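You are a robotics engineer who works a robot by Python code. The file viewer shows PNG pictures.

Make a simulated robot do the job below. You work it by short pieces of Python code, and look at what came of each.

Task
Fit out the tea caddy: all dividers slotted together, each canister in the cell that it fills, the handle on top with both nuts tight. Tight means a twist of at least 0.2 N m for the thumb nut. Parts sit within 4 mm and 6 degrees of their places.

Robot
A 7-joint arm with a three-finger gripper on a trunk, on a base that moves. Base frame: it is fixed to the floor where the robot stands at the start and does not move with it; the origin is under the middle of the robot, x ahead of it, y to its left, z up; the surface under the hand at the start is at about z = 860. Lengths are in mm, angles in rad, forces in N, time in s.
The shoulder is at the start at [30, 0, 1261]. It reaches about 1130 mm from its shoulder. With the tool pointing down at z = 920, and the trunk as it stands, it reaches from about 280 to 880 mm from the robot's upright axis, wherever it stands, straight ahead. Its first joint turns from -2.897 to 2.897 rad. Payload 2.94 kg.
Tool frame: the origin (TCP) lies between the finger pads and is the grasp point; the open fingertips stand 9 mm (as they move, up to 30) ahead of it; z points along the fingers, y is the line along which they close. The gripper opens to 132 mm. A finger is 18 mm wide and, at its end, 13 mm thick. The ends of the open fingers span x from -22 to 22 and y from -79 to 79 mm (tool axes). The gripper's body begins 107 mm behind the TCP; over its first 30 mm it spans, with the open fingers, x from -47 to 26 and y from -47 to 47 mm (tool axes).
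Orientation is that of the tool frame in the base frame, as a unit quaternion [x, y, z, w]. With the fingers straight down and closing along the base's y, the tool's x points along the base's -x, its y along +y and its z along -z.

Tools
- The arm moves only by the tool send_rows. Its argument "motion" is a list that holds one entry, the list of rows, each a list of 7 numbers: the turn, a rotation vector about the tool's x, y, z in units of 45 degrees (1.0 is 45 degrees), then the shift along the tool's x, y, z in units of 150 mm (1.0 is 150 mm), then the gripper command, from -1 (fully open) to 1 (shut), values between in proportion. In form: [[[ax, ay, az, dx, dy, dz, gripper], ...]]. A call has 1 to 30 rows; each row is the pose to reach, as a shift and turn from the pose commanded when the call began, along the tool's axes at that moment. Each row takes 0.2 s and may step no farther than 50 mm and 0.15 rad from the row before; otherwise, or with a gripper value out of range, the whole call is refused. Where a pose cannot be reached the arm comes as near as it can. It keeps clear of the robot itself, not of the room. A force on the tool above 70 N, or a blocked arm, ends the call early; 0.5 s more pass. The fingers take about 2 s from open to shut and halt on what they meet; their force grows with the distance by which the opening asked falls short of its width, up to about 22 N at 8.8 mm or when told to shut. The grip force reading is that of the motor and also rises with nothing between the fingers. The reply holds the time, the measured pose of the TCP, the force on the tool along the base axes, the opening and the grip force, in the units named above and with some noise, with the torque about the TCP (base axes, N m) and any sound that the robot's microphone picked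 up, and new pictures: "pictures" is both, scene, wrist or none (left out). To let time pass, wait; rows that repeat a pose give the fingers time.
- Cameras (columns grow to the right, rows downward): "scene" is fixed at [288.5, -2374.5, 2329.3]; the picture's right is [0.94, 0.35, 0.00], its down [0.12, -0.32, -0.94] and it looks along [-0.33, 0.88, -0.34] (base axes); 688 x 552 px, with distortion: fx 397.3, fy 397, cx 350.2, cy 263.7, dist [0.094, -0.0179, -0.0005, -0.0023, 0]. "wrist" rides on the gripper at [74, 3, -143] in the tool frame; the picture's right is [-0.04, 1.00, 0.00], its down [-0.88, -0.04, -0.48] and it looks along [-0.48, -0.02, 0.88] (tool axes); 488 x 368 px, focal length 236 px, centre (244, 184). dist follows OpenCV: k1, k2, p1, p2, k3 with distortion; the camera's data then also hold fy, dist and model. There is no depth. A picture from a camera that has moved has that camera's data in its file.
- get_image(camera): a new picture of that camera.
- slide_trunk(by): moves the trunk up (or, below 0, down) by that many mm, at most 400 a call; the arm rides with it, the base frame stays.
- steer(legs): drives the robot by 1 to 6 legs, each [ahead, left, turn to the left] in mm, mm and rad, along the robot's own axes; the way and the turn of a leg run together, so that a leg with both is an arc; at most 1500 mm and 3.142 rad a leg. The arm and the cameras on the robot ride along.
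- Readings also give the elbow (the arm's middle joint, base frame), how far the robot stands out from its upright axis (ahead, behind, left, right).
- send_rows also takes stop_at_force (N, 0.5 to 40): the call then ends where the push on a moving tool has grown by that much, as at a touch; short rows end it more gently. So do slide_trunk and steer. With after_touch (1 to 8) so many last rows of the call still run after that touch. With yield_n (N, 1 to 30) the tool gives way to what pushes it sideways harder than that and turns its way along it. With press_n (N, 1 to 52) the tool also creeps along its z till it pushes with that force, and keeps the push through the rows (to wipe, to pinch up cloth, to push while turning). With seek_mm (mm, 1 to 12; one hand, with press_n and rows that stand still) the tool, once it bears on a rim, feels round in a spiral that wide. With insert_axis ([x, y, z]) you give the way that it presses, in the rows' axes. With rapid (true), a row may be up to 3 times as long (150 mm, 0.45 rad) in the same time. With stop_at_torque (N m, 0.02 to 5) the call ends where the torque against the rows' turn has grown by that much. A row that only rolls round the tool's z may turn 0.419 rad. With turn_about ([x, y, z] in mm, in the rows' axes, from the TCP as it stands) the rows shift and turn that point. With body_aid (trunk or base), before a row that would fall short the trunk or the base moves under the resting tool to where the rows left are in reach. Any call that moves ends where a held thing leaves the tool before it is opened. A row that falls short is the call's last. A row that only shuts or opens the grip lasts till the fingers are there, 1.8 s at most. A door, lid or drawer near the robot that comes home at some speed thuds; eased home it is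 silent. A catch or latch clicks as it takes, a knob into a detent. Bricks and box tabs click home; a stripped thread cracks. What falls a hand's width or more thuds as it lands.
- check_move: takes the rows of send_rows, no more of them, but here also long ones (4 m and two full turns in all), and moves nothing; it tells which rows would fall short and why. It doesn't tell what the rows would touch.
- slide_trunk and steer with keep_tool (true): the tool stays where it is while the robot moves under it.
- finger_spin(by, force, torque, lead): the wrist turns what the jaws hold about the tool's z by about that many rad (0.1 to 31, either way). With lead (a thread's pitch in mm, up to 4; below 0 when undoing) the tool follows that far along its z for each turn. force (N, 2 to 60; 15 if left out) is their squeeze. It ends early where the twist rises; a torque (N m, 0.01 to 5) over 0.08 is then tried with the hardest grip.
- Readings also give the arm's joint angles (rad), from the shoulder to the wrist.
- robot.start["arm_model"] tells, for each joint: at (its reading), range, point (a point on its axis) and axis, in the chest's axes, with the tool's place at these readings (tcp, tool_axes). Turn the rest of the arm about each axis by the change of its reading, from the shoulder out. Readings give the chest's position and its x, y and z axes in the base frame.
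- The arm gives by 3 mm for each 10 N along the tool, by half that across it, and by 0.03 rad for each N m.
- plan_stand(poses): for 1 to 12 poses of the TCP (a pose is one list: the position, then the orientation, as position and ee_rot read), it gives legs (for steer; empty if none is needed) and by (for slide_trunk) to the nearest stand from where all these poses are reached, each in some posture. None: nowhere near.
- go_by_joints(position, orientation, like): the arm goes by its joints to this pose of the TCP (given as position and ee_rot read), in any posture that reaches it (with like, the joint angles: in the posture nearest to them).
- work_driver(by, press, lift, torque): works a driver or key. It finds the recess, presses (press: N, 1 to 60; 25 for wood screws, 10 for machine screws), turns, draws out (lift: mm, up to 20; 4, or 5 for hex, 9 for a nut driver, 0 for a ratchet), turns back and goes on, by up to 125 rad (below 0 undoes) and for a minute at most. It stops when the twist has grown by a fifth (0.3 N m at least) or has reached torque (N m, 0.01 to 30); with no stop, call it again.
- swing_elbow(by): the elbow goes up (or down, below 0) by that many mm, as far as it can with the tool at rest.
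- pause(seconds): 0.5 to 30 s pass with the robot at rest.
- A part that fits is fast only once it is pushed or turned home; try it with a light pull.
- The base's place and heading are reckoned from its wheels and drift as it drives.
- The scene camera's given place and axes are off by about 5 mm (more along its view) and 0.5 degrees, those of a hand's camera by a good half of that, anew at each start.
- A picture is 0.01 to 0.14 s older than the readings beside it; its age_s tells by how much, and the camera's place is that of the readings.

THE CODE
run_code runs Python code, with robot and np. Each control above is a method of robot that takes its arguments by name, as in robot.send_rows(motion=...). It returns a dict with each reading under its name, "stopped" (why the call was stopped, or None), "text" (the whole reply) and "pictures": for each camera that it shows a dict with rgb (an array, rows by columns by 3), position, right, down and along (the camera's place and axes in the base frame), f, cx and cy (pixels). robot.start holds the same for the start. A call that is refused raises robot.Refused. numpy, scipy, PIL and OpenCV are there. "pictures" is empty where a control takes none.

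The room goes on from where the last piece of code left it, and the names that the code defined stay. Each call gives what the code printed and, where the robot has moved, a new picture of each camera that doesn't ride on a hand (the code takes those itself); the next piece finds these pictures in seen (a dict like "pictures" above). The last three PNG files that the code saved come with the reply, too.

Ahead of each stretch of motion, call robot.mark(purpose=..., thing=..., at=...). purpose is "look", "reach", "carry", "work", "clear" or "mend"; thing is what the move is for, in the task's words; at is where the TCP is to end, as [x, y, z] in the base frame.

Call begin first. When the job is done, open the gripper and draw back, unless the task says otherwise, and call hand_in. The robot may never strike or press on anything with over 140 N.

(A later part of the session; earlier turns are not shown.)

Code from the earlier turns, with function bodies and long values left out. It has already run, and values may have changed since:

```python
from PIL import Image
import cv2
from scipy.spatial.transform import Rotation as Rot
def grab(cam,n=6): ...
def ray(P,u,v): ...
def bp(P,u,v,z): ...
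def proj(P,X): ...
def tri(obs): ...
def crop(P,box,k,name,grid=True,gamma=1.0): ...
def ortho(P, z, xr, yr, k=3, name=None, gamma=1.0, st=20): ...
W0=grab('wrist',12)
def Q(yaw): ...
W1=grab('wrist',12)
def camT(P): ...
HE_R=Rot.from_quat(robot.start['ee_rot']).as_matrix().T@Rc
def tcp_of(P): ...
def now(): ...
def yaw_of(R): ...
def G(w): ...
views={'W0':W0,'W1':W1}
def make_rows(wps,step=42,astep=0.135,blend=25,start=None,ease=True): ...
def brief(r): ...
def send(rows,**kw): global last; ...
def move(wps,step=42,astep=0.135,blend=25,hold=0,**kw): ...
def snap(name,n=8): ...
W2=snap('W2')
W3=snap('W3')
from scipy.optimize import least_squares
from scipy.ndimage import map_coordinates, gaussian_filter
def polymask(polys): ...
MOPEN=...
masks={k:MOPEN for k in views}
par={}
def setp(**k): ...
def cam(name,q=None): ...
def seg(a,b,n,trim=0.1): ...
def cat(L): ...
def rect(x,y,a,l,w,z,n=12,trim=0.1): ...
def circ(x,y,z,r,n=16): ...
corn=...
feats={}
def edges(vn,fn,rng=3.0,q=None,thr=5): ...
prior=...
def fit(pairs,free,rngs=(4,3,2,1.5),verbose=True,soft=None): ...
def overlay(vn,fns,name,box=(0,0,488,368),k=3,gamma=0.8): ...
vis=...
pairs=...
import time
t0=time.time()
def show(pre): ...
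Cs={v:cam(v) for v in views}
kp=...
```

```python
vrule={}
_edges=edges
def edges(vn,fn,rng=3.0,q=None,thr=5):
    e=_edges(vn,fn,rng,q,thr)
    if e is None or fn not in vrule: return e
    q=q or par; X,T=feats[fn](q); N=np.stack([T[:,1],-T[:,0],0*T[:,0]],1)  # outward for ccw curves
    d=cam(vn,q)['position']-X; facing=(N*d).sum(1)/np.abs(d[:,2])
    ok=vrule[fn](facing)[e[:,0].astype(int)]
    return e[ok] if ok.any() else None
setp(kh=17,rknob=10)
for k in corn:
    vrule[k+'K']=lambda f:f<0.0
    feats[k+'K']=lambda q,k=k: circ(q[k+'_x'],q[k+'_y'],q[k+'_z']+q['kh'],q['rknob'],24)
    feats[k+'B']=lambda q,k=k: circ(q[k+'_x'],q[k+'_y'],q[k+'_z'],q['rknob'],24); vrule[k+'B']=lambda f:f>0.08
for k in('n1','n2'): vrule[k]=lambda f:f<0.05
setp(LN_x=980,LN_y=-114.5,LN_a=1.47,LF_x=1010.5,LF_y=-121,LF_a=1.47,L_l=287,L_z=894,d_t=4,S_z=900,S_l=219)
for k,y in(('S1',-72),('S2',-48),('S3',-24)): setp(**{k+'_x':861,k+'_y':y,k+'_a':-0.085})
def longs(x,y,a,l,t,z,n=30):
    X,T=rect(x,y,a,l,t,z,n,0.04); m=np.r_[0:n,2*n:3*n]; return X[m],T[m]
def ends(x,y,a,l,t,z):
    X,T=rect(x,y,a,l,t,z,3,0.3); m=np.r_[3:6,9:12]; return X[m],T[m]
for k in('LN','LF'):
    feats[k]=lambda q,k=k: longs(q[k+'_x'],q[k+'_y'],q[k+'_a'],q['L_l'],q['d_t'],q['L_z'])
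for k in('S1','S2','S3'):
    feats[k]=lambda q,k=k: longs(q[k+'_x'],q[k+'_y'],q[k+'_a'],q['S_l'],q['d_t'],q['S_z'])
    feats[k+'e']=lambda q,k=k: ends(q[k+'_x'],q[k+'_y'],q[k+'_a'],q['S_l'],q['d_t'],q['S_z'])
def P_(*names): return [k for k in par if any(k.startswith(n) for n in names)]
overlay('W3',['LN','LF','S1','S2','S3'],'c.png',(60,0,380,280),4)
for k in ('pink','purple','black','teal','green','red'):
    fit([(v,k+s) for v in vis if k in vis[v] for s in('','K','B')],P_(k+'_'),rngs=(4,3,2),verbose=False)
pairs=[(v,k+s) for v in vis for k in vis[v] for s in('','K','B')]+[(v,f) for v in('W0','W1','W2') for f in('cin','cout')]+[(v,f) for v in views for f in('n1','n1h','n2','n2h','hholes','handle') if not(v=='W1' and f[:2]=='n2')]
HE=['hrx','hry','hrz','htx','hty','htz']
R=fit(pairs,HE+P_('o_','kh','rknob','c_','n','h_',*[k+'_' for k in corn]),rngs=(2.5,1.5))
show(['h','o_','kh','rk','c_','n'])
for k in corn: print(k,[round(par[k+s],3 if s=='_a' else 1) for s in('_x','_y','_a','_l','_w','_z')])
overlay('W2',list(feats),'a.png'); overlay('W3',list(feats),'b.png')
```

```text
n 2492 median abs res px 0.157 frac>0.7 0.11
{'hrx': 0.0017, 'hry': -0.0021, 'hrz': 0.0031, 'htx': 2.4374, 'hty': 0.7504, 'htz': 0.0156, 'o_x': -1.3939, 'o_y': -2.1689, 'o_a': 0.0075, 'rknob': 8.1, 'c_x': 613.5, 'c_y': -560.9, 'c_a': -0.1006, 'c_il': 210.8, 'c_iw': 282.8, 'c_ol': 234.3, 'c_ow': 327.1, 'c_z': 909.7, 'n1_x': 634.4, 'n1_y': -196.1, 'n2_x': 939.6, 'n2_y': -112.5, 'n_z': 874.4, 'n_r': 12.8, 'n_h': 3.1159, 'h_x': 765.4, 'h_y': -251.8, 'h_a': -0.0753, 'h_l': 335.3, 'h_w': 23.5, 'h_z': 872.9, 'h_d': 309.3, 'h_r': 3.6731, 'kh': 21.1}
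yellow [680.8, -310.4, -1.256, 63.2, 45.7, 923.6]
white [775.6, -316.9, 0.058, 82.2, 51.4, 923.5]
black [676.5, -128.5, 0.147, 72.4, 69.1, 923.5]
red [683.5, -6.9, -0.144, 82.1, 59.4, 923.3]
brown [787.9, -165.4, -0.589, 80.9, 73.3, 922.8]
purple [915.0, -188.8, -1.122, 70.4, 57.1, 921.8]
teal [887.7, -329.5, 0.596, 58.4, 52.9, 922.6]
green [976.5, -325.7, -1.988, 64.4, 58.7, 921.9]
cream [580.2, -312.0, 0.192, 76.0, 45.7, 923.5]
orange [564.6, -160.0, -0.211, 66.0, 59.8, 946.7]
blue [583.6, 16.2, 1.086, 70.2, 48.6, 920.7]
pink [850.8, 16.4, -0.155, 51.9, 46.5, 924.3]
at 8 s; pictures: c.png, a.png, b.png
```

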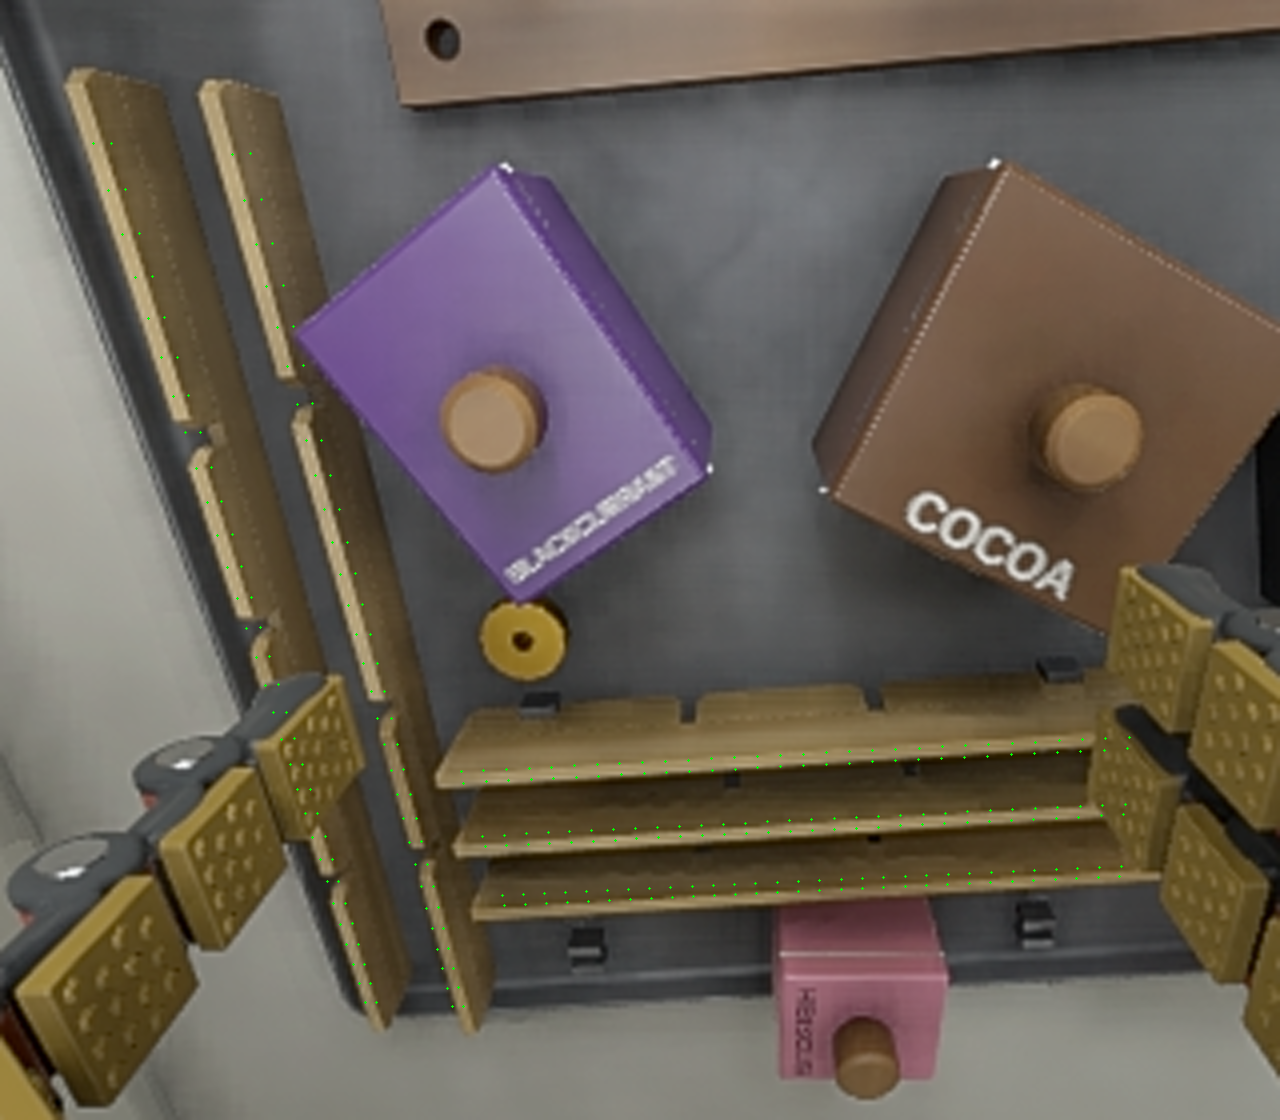

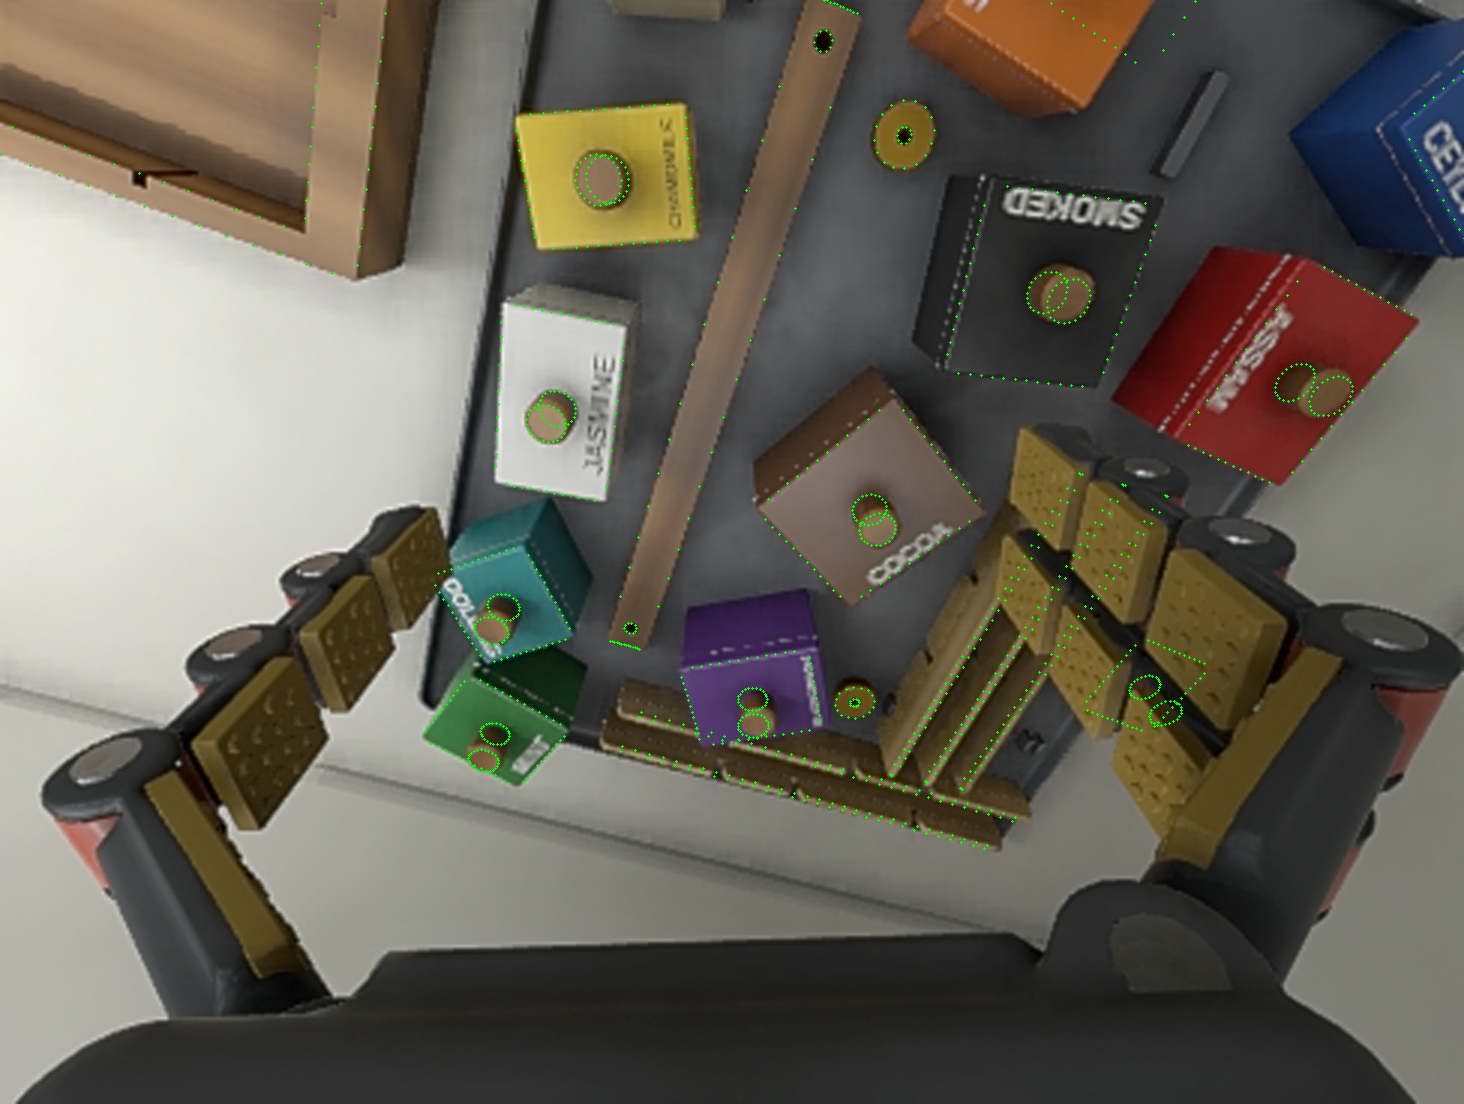

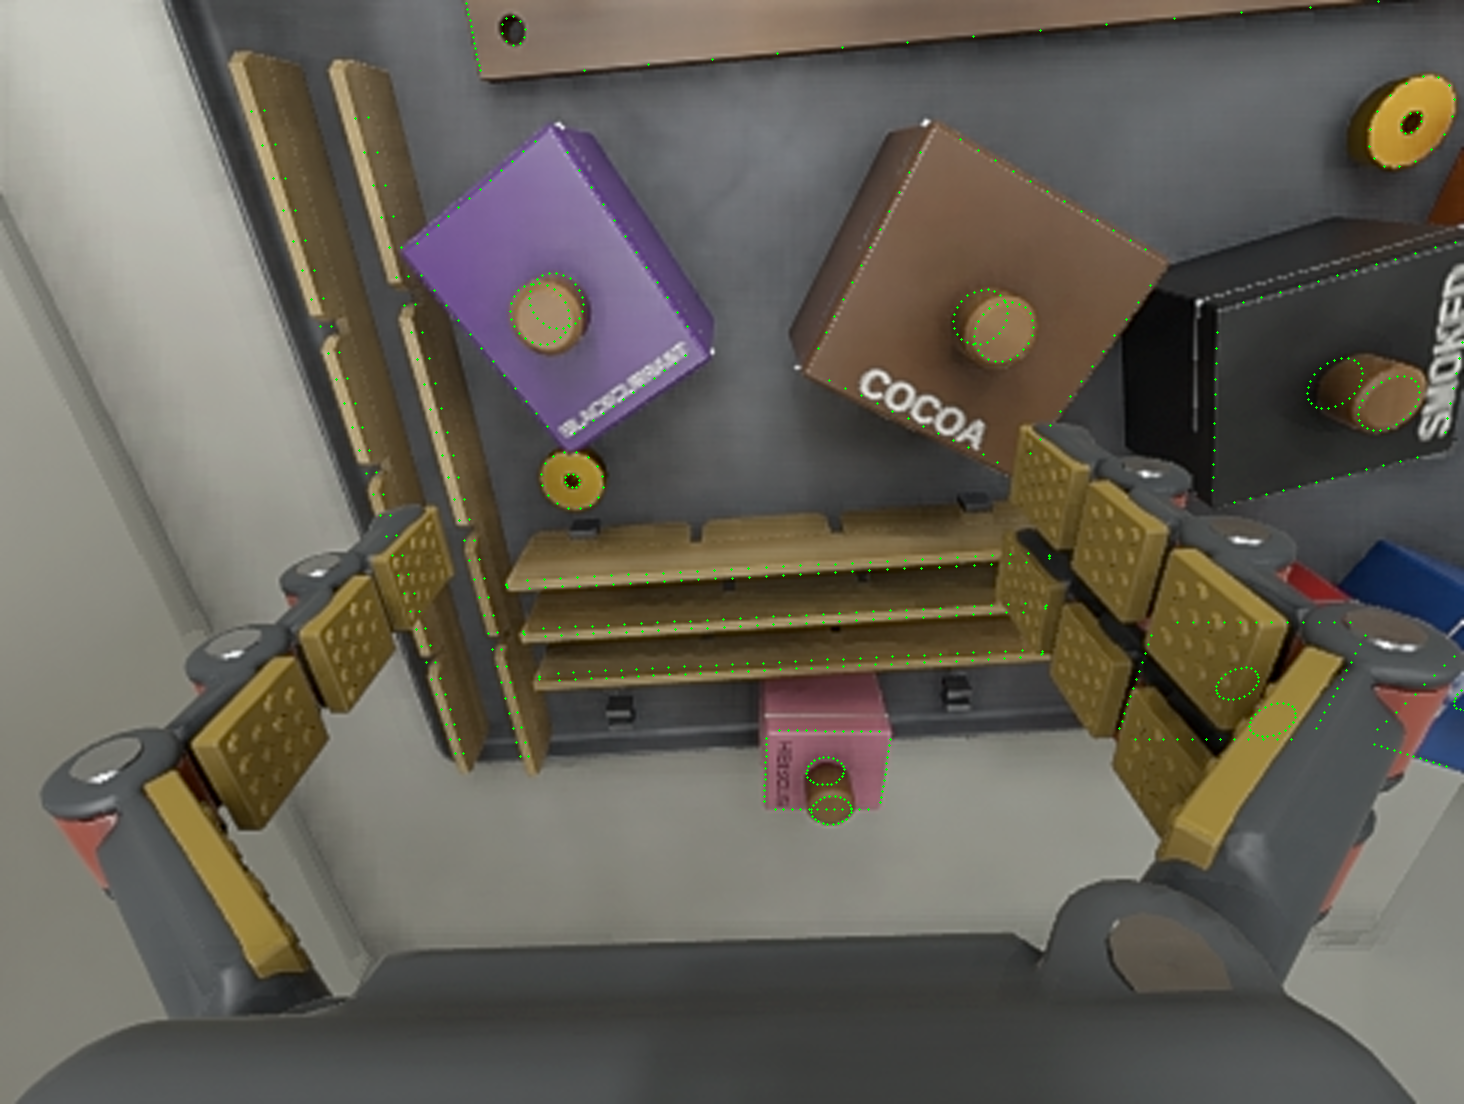

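```python
setp(kh=15.5,rknob=10)
for k in corn: setp(**{k+'_z':923.2})
setp(orange_x=573,orange_y=-167.5,orange_l=70,orange_w=63.3,blue_x=582.4,blue_y=15.8)
for k in('LN','LF'): setp(**{k+'_x':par[k+'_x']+3,k+'_z':894,k+'_t':0})
for k in('S1','S2','S3'): setp(**{k+'_y':par[k+'_y']+2.5})
for k in('LN','LF'):
    feats[k]=lambda q,k=k: longs(q[k+'_x'],q[k+'_y'],q[k+'_a'],q['L_l'],q['d_t'],q[k+'_z'])
R=fit([(v,k) for v in('W0','W2','W3') for k in('LN','LF','S1','S2','S3')],[k+s for k in('LN','LF') for s in('_x','_a','_z')]+[k+s for k in('S1','S2','S3') for s in('_y','_a')]+['S_z','d_t'],rngs=(3,2,1.5))
show(['L','S','d_'])
def plane_view(vn,c,a,off,ur,zr,k=5,gamma=0.7):
    # vertical plane through c (xy) along direction a, shifted by off along its normal
    C=cam(vn); us=np.arange(ur[0],ur[1],1/k); zs=np.arange(zr[1],zr[0],-1/k); U,Z=np.meshgrid(us,zs)
    X=np.stack([c[0]+U*np.cos(a)-off*np.sin(a),c[1]+U*np.sin(a)+off*np.cos(a),Z],-1)
    uv=proj(C,X.reshape(-1,3)).astype(np.float32).reshape(U.shape+(2,))
    b=cv2.remap(C['rgb'],uv[...,0],uv[...,1],cv2.INTER_CUBIC); b=(255*(b/255.)**gamma).astype(np.uint8)
    for u in range(int(np.ceil(ur[0]/10)*10),int(ur[1]),10):
        x=int((u-ur[0])*k); cv2.line(b,(x,0),(x,8),(0,255,0),1); cv2.putText(b,str(u),(x-12,20),0,0.35,(0,255,0),1)
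    for z in range(int(np.ceil(zr[0]/10)*10),int(zr[1]),10):
        y=int((zr[1]-z)*k); cv2.line(b,(0,y),(8,y),(0,255,0),1); cv2.putText(b,str(z),(10,y+4),0,0.35,(0,255,0),1)
    return b
Image.fromarray(np.vstack([plane_view(v,(par[k+'_x'],par[k+'_y']),par[k+'_a'],2,(-160,160),(855,905)) for k in('LN','LF') for v in('W3','W2')])).save('a.png')
Image.fromarray(np.vstack([plane_view('W3',(par[k+'_x'],par[k+'_y']),par[k+'_a'],-2,(-125,125),(855,910),6) for k in('S1','S2','S3')])).save('b.png')
overlay('W3',['LN','LF','S1','S2','S3'],'c.png',(60,0,380,280),4)
```

```text
n 782 median abs res px 0.146 frac>0.7 0.02
{'LN_x': 983.6, 'LN_y': -114.5, 'LN_a': 1.4898, 'LF_x': 1010.9, 'LF_y': -121.0, 'LF_a': 1.4747, 'L_l': 287.0, 'L_z': 894.0, 'd_t': -0.0, 'S_z': 906.9, 'S_l': 219.0, 'S1_x': 861.0, 'S1_y': -74.9, 'S1_a': -0.0743, 'S2_x': 861.0, 'S2_y': -49.6, 'S2_a': -0.0721, 'S3_x': 861.0, 'S3_y': -24.3, 'S3_a': -0.0733, 'LN_z': 893.6, 'LN_t': 0.0, 'LF_z': 892.3, 'LF_t': 0.0}
at 8 s; pictures: a.png, b.png, c.png
```

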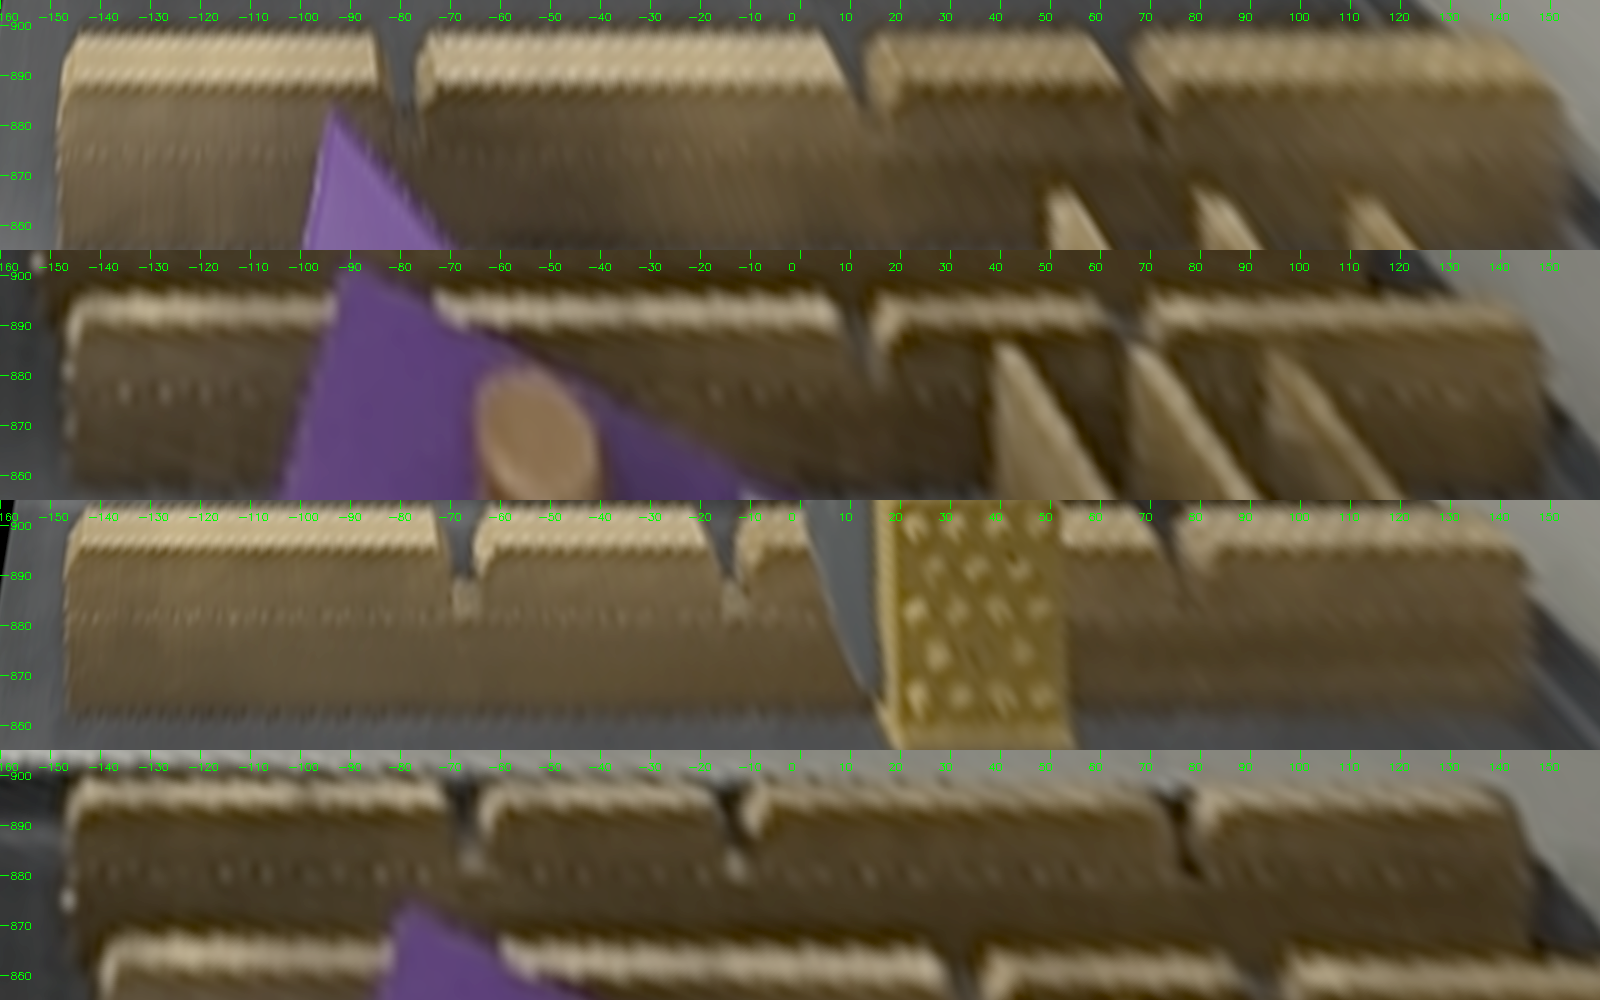

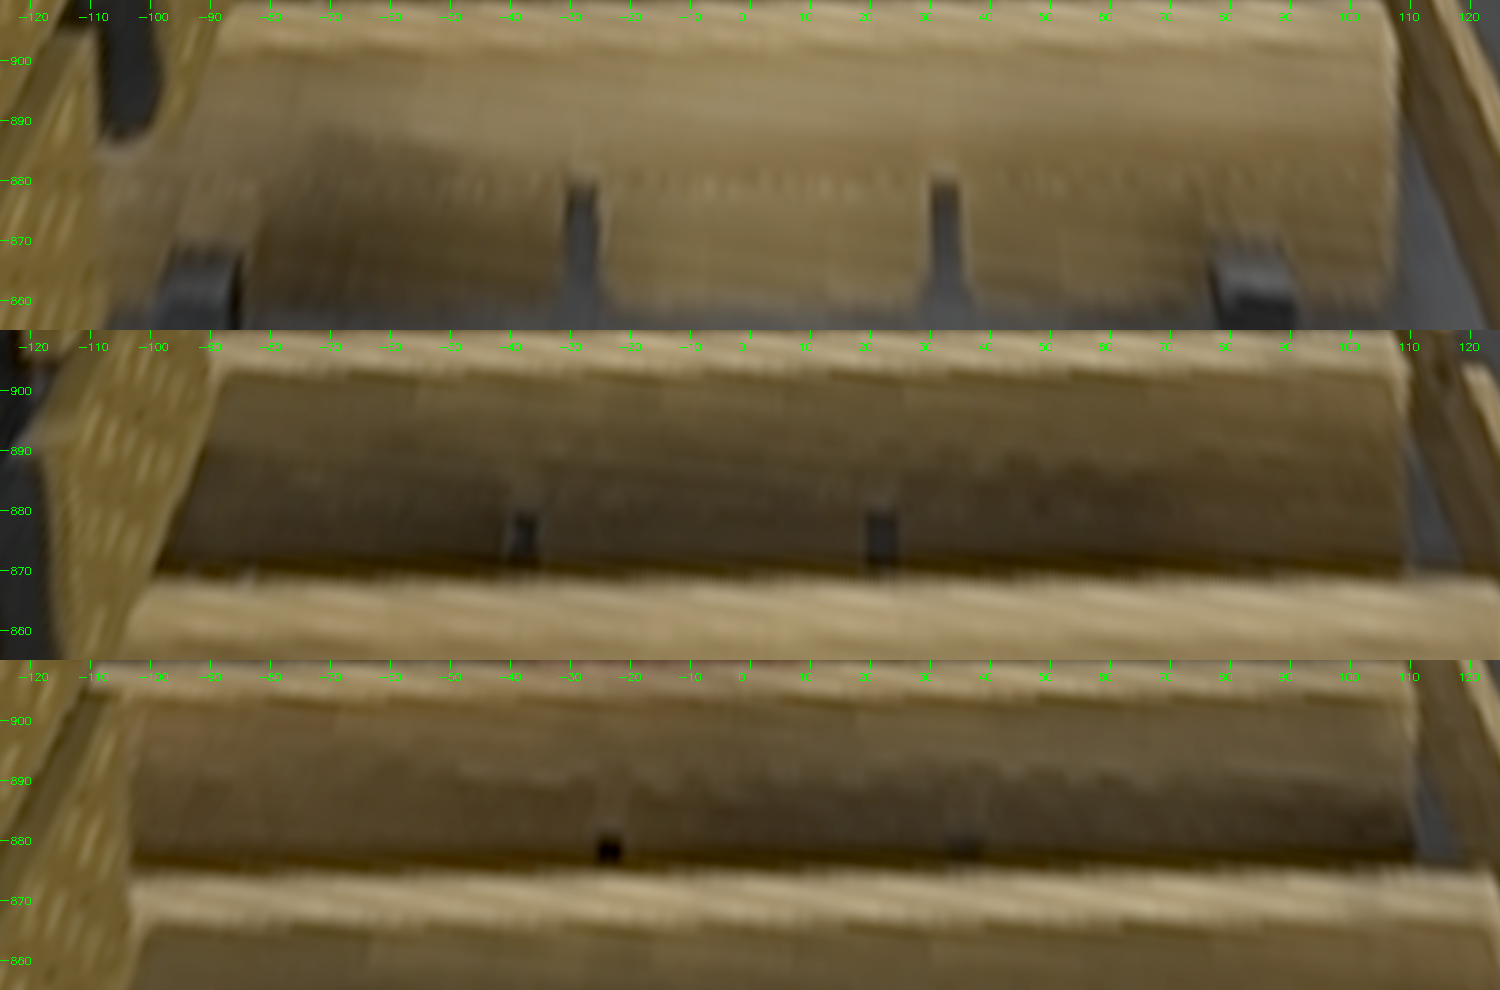

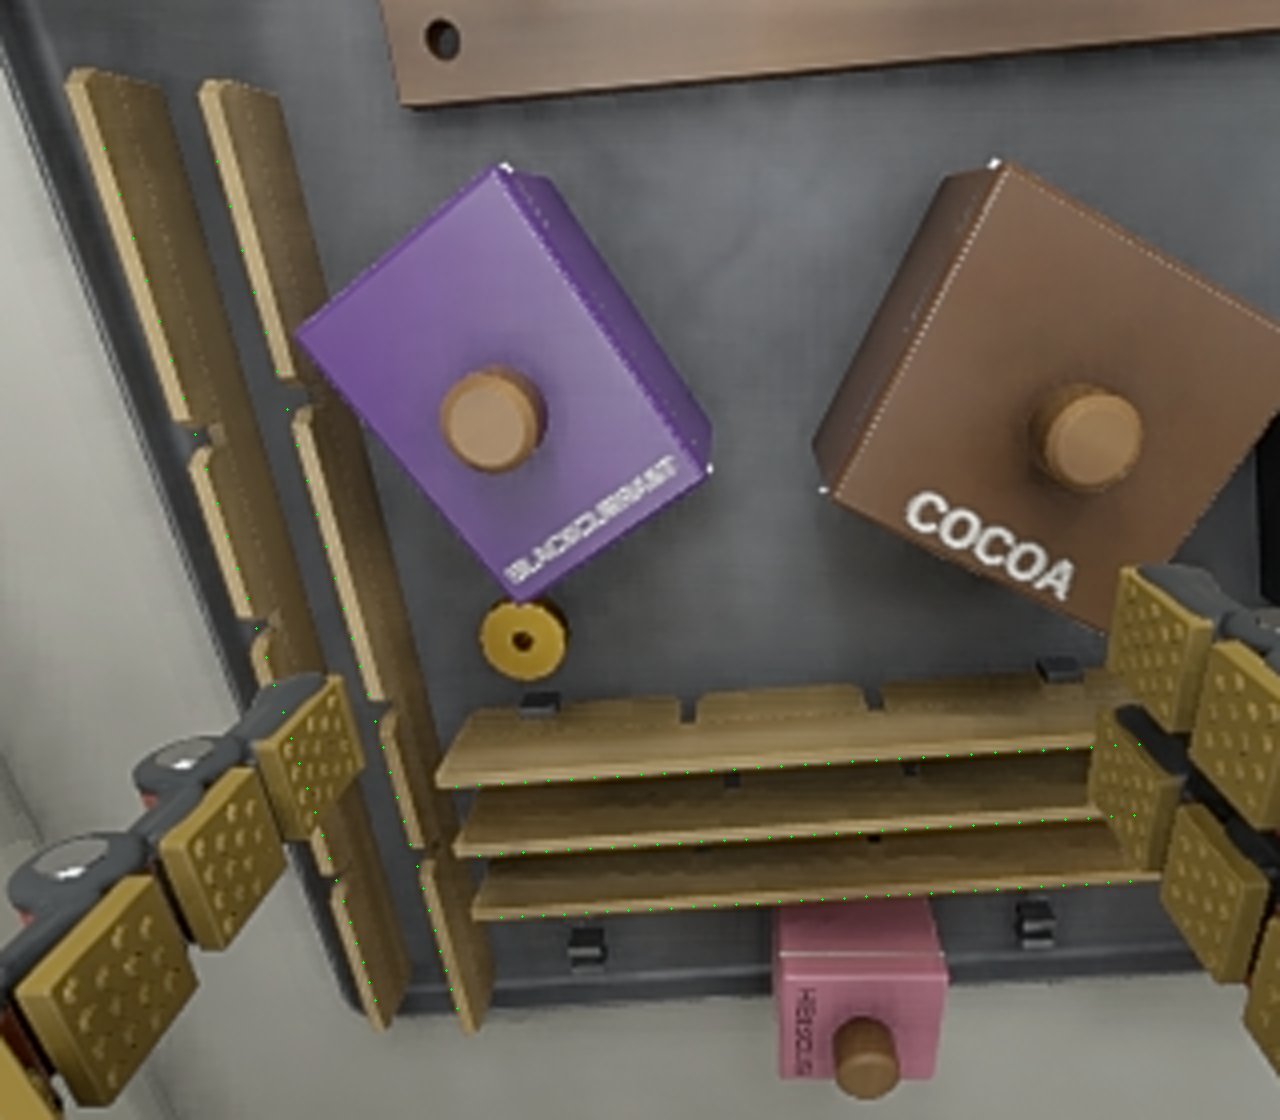

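```python
pol={}
def edges(vn,fn,rng=3.0,q=None,thr=4):
    q=q or par; C=cam(vn,q); F=feats[fn](q); X,T=F[:2]
    N=F[2] if len(F)>2 else np.stack([T[:,1],-T[:,0],0*T[:,0]],1)
    uv=proj(C,X); t=proj(C,X+T*0.5)-uv; t/=np.linalg.norm(t,axis=1)[:,None]+1e-9; n=np.stack([-t[:,1],t[:,0]],1)
    n*=np.where(((proj(C,X+N*0.5)-uv)*n).sum(1)<0,-1,1)[:,None]
    ok=(uv[:,0]>3)&(uv[:,0]<484)&(uv[:,1]>3)&(uv[:,1]<364)&((X-C['position'])@C['along']>20)
    if fn in vrule:
        d=C['position']-X; ok&=vrule[fn]((N*d).sum(1)/np.abs(d[:,2]))
    idx=np.where(ok)[0]
    if len(idx)==0: return None
    idx=idx[masks[vn][uv[idx,1].round().astype(int),uv[idx,0].round().astype(int)]==0]
    if len(idx)==0: return None
    s=np.arange(-rng-1,rng+1.01,0.25); img=C['rgb'].astype(float)
    prof=0
    for dt in(-1,0,1):
        pts=uv[idx,None,:]+n[idx,None,:]*s[None,:,None]+t[idx,None,:]*dt*0.7
        prof=prof+np.stack([map_coordinates(img[...,c],[pts[...,1],pts[...,0]],order=1,mode='nearest') for c in range(3)],-1)/3
    df=prof[:,4:]-prof[:,:-4]; sc=s[2:-2]
    if fn in pol:
        w=np.array(pol[fn],float)*np.ones(3); g=-(df@(w/np.linalg.norm(w)))
    else: g=np.linalg.norm(df,axis=2)
    g=gaussian_filter(g,(0,1.2))
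    out=[]
    for j,i in enumerate(idx):
        gg=g[j]; pk=[m for m in range(1,len(sc)-1) if gg[m]>=gg[m-1] and gg[m]>gg[m+1] and gg[m]>thr]
        if not pk: continue
        m=max(pk,key=lambda m: gg[m]*np.exp(-0.5*(sc[m]/(0.8*rng))**2))
        d=sc[m]+0.25*0.5*(gg[m-1]-gg[m+1])/(gg[m-1]-2*gg[m]+gg[m+1]-1e-9)
        out.append((i,*(uv[i]+n[i]*d),*n[i],min(1,gg[m]/25)))
    return np.array(out) if out else None
for k in('LN','LF','S1','S2','S3'): pol[k]=1
for k in('n1h','n2h','hholes'): pol[k]=-1
for k in('n1','n2'): pol[k]=[1,.7,-.5]
setp(d_t=4,S_z=903)
for k in('S1','S2','S3'): setp(**{k+'_y':par[k+'_y']+1.2})
setp(LF_x=1008.5)
R=fit([(v,k) for v in('W0','W2','W3') for k in('LN','LF','S1','S2','S3')],[k+s for k in('LN','LF') for s in('_x','_a','_z')]+[k+s for k in('S1','S2','S3') for s in('_y','_a')]+['S_z','d_t'],rngs=(5,4,3,2,1.5))
show(['L','S','d_'])
Image.fromarray(np.vstack([plane_view(v,(par[k+'_x'],par[k+'_y']),par[k+'_a'],2,(-160,160),(855,910)) for k in('LN','LF') for v in('W3','W2')])).save('a.png')
overlay('W3',['LN','LF','S1','S2','S3'],'c.png',(60,0,380,280),4)
```

```text
n 733 median abs res px 0.165 frac>0.7 0.02
{'LN_x': 981.9, 'LN_y': -114.5, 'LN_a': 1.4901, 'LF_x': 1013.3, 'LF_y': -121.0, 'LF_a': 1.4747, 'L_l': 287.0, 'L_z': 894.0, 'd_t': 4.5, 'S_z': 907.1, 'S_l': 219.0, 'S1_x': 861.0, 'S1_y': -77.2, 'S1_a': -0.0746, 'S2_x': 861.0, 'S2_y': -52.0, 'S2_a': -0.073, 'S3_x': 861.0, 'S3_y': -26.7, 'S3_a': -0.0747, 'LN_z': 892.7, 'LN_t': 0.0, 'LF_z': 891.9, 'LF_t': 0.0}
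at 8 s; pictures: a.png, c.png
```

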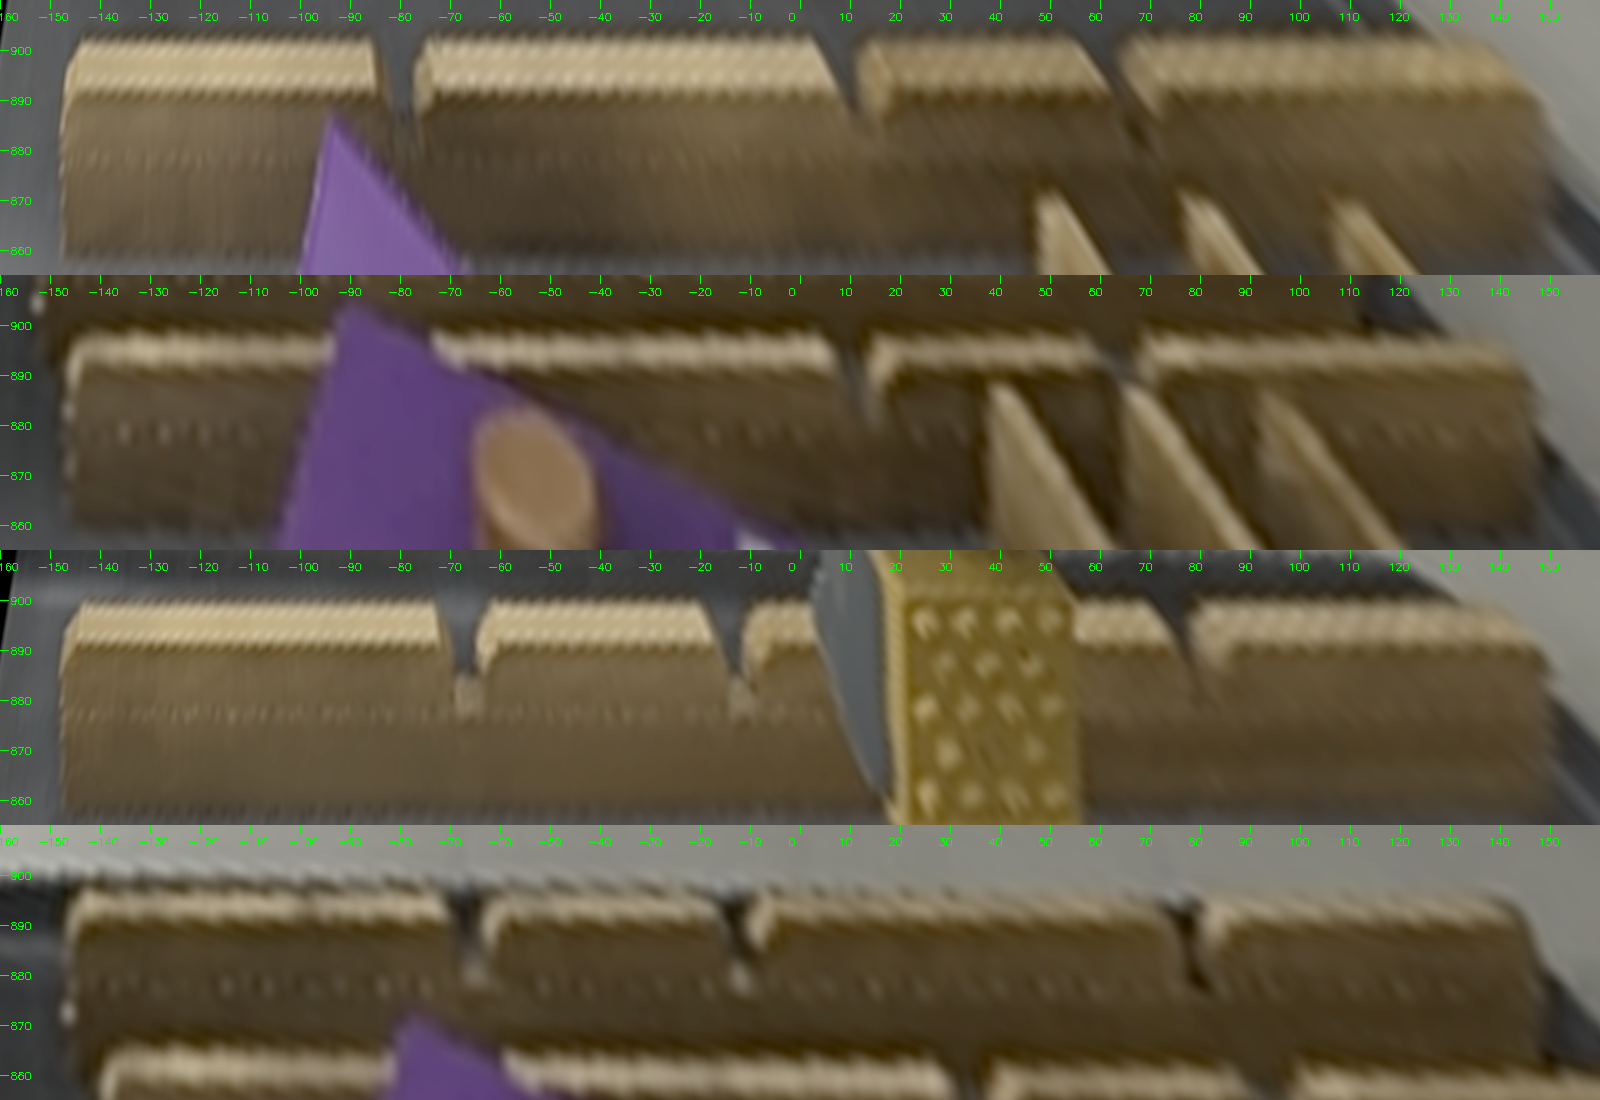

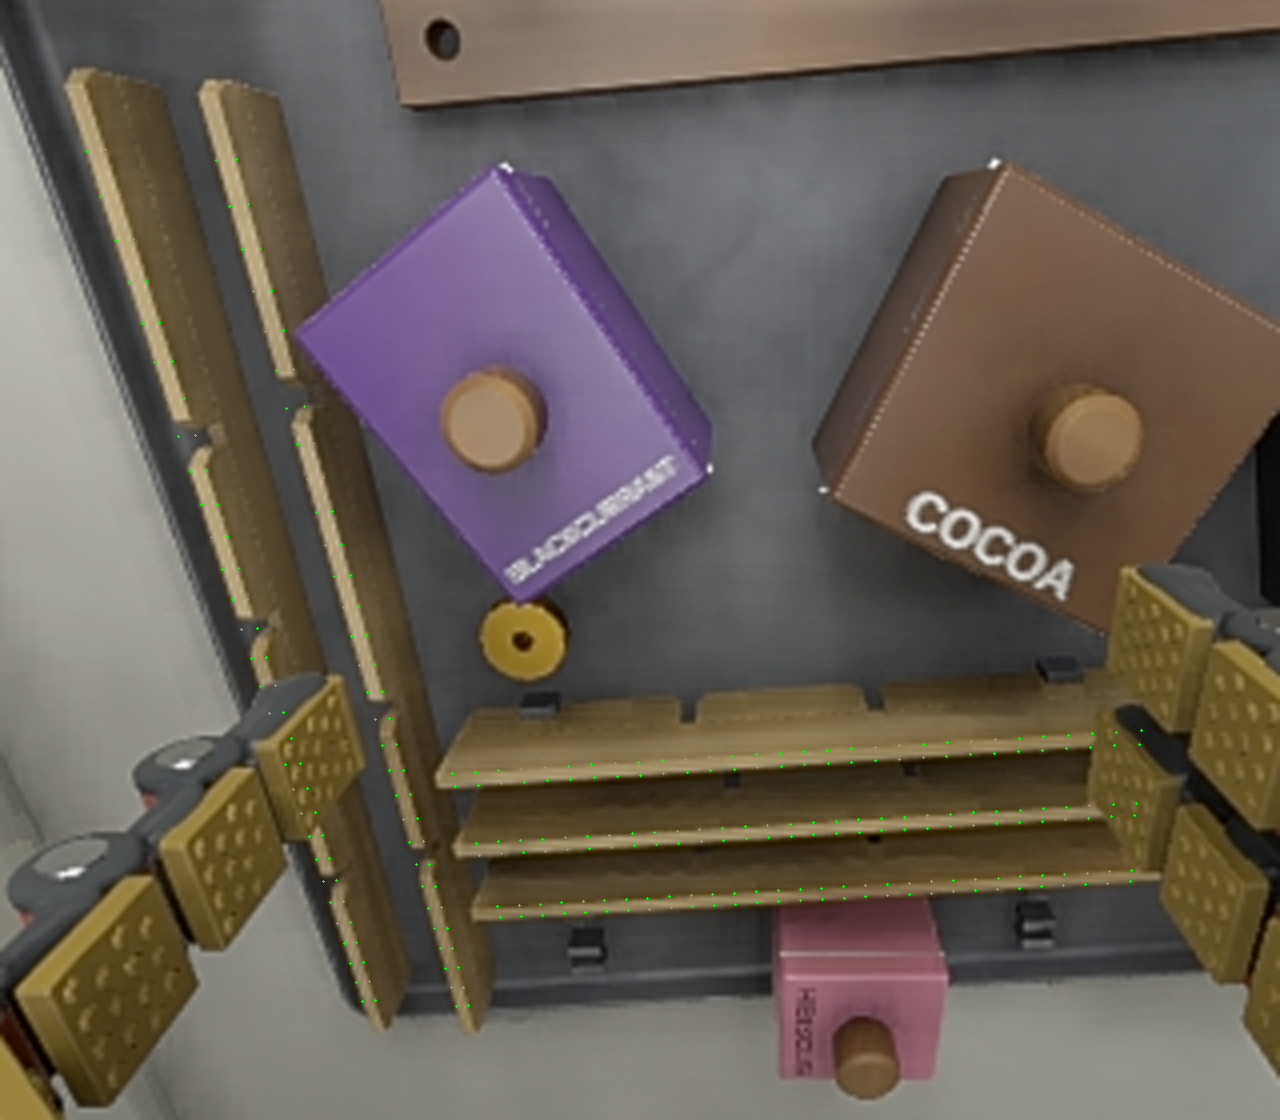

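```python
robot.mark(purpose='reach',thing='long divider',at=[981,-114,955])
r=move([([945,-122,985],1.485,G(30)),([981,-114,955],1.49,G(18))],step=25,hold=3)
print(r['joint angles'],r['elbow'],r['chest position'])
W4=snap('W4'); crop(W4,(0,0,488,368),3,'a.png',gamma=0.8)
```

```text
t 11.2 tcp [ 982.6 -112.5  955.9] yaw 1.4870 z-axis [0.0021 0.0017] F [-0.2, 0.0, 0.3] T [-0.01, 0.01, 0.03] w 18.0 gf 0.1 stopped None
    ['mean force: [0.37, 0.13, -0.13]', "joints allow a turn about the tool's z of: [4.363, -1.571]"]
[-0.672, 1.068, 0.183, 0.841, 0.002, 1.04, -1.356] [595.0, -165.1, 1399.5] [163.9, -202.8, 1259.2]
at 11 s; pictures: scene, a.png
```

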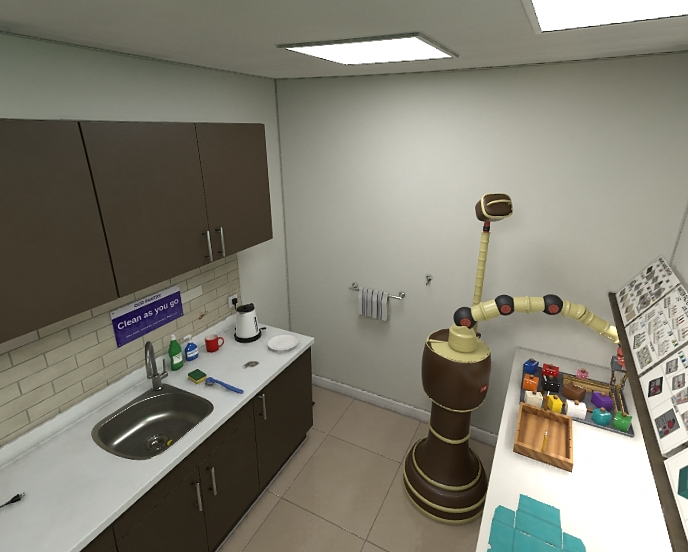

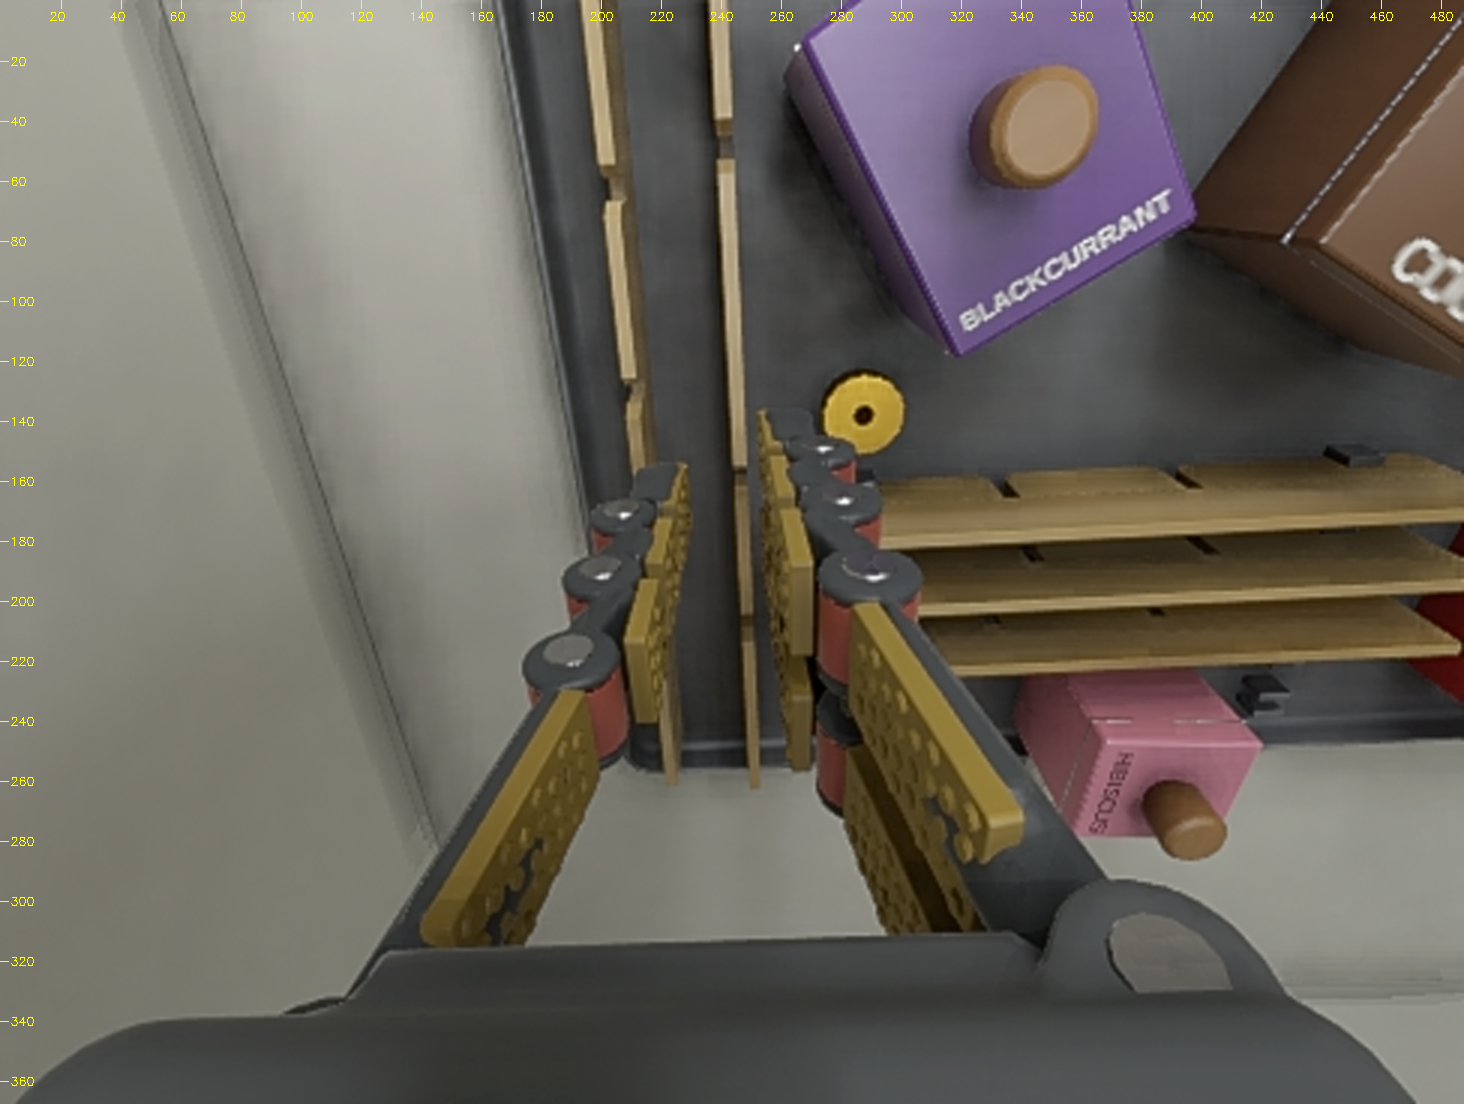

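```python
MSHUT=polymask([[(252,135),(271,135),(275,146),(286,150),(294,166),(308,188),(308,205),(370,293),(405,296),(430,335),(488,368),(0,368),(50,340),(113,333),(175,228),(173,215),(187,190),(196,168),(213,154),(230,153),(230,185),(220,240),(200,258),(175,314),(295,311),(272,266),(260,256)]])
masks['W4']=MSHUT
vis['W4']=['purple','pink']
for k in corn: pol.pop(k,None)
dv=[(v,k) for v in('W0','W2','W3','W4') for k in('LN','LF','S1','S2','S3')]
def allpairs():
    return [(v,k+s) for v in vis for k in vis[v] for s in('','K')]+[(v,f) for v in('W0','W1','W2') for f in('cin','cout')]+[(v,f) for v in('W0','W1','W2','W3','W4') for f in('n1','n1h','n2','n2h','hholes','handle') if not(v=='W1' and f[:2]=='n2') and not (v=='W4' and f[:2]!='n2')]+dv
for k in corn:
    feats[k]=lambda q,k=k: rect(q[k+'_x'],q[k+'_y'],q[k+'_a'],q[k+'_l'],q[k+'_w'],q['zlid'])
    feats[k+'K']=lambda q,k=k: circ(q[k+'_x'],q[k+'_y'],q['zlid']+q['kh'],q['rknob'],24)
    par.pop(k+'_z',None); feats.pop(k+'B',None)
for k in('LN','LF'):
    feats[k]=lambda q,k=k: longs(q[k+'_x'],q[k+'_y'],q[k+'_a'],q['L_l'],q['d_t'],q['L_z']); par.pop(k+'_z'); par.pop(k+'_t')
setp(L_z=893,zlid=923.2)
dfree=[k+s for k in('LN','LF') for s in('_x','_a')]+[k+s for k in('S1','S2','S3') for s in('_y','_a')]+['S_z','L_z','d_t']
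R=fit(allpairs(),HE+P_('o_','kh','rknob','zlid','c_','n','h_',*[k+'_' for k in corn])+dfree,rngs=(3,2,1.5))
show(['h','o_','kh','rk','z','c_','n','L','S','d_'])
for k in corn: print(k,[round(par[k+s],3 if s=='_a' else 1) for s in('_x','_y','_a','_l','_w')])
for v in views: 
    a=np.concatenate([r for (vv,f),r in R.items() if vv==v]); print(v,len(a),np.median(abs(a)).round(3))
overlay('W4',list(feats),'a.png'); overlay('W3',list(feats),'b.png')
crop(W4,(170,120,320,270),8,'c.png',gamma=0.7)
```

```text
n 3281 median abs res px 0.142 frac>0.7 0.07
{'hrx': -0.0007, 'hry': -0.0031, 'hrz': -0.0005, 'htx': 2.0762, 'hty': 0.9841, 'htz': 133.7, 'o_x': -2.1444, 'o_y': -4.1, 'o_a': 0.0076, 'zlid': 790.3, 'zknob': 942.1, 'rknob': 9.6, 'c_x': 614.8, 'c_y': -559.8, 'c_a': -0.0969, 'c_il': 210.8, 'c_iw': 282.7, 'c_ol': 234.3, 'c_ow': 327.0, 'c_z': 776.1, 'n1_x': 634.2, 'n1_y': -195.4, 'n2_x': 938.5, 'n2_y': -111.2, 'n_z': 741.8, 'n_r': 12.8, 'n_h': 3.1166, 'h_x': 765.0, 'h_y': -250.4, 'h_a': -0.0722, 'h_l': 334.3, 'h_w': 23.4, 'h_z': 740.3, 'h_d': 308.1, 'h_r': 3.6309, 'kh': 19.0, 'LN_x': 979.4, 'LN_y': -114.5, 'LN_a': 1.4936, 'LF_x': 1010.0, 'LF_y': -121.0, 'LF_a': 1.478, 'L_l': 287.0, 'L_z': 761.6, 'd_t': 4.4, 'S_z': 774.3, 'S_l': 219.0, 'S1_x': 861.0, 'S1_y': -76.2, 'S1_a': -0.0696, 'S2_x': 861.0, 'S2_y': -50.9, 'S2_a': -0.0692, 'S3_x': 861.0, 'S3_y': -25.6, 'S3_a': -0.0702}
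yellow [681.2, -309.0, -1.251, 63.1, 45.7]
white [775.8, -315.2, 0.061, 82.0, 51.2]
black [676.2, -127.7, 0.146, 71.6, 69.0]
red [682.7, -6.6, -0.139, 82.1, 60.9]
brown [787.5, -164.4, -0.586, 80.8, 73.2]
purple [913.7, -187.5, -1.123, 69.7, 56.1]
teal [886.9, -327.0, 0.597, 58.0, 52.3]
green [974.8, -322.9, -1.986, 64.0, 58.2]
cream [580.5, -311.2, 0.196, 75.9, 45.6]
orange [573.1, -167.1, -0.207, 69.8, 63.1]
blue [581.7, 15.7, 1.091, 69.4, 48.2]
pink [849.2, 18.5, -0.148, 52.0, 46.5]
W0 1095 0.155
W1 486 0.097
W2 818 0.147
W3 556 0.151
W4 326 0.157
at 11 s; pictures: a.png, b.png, c.png
```

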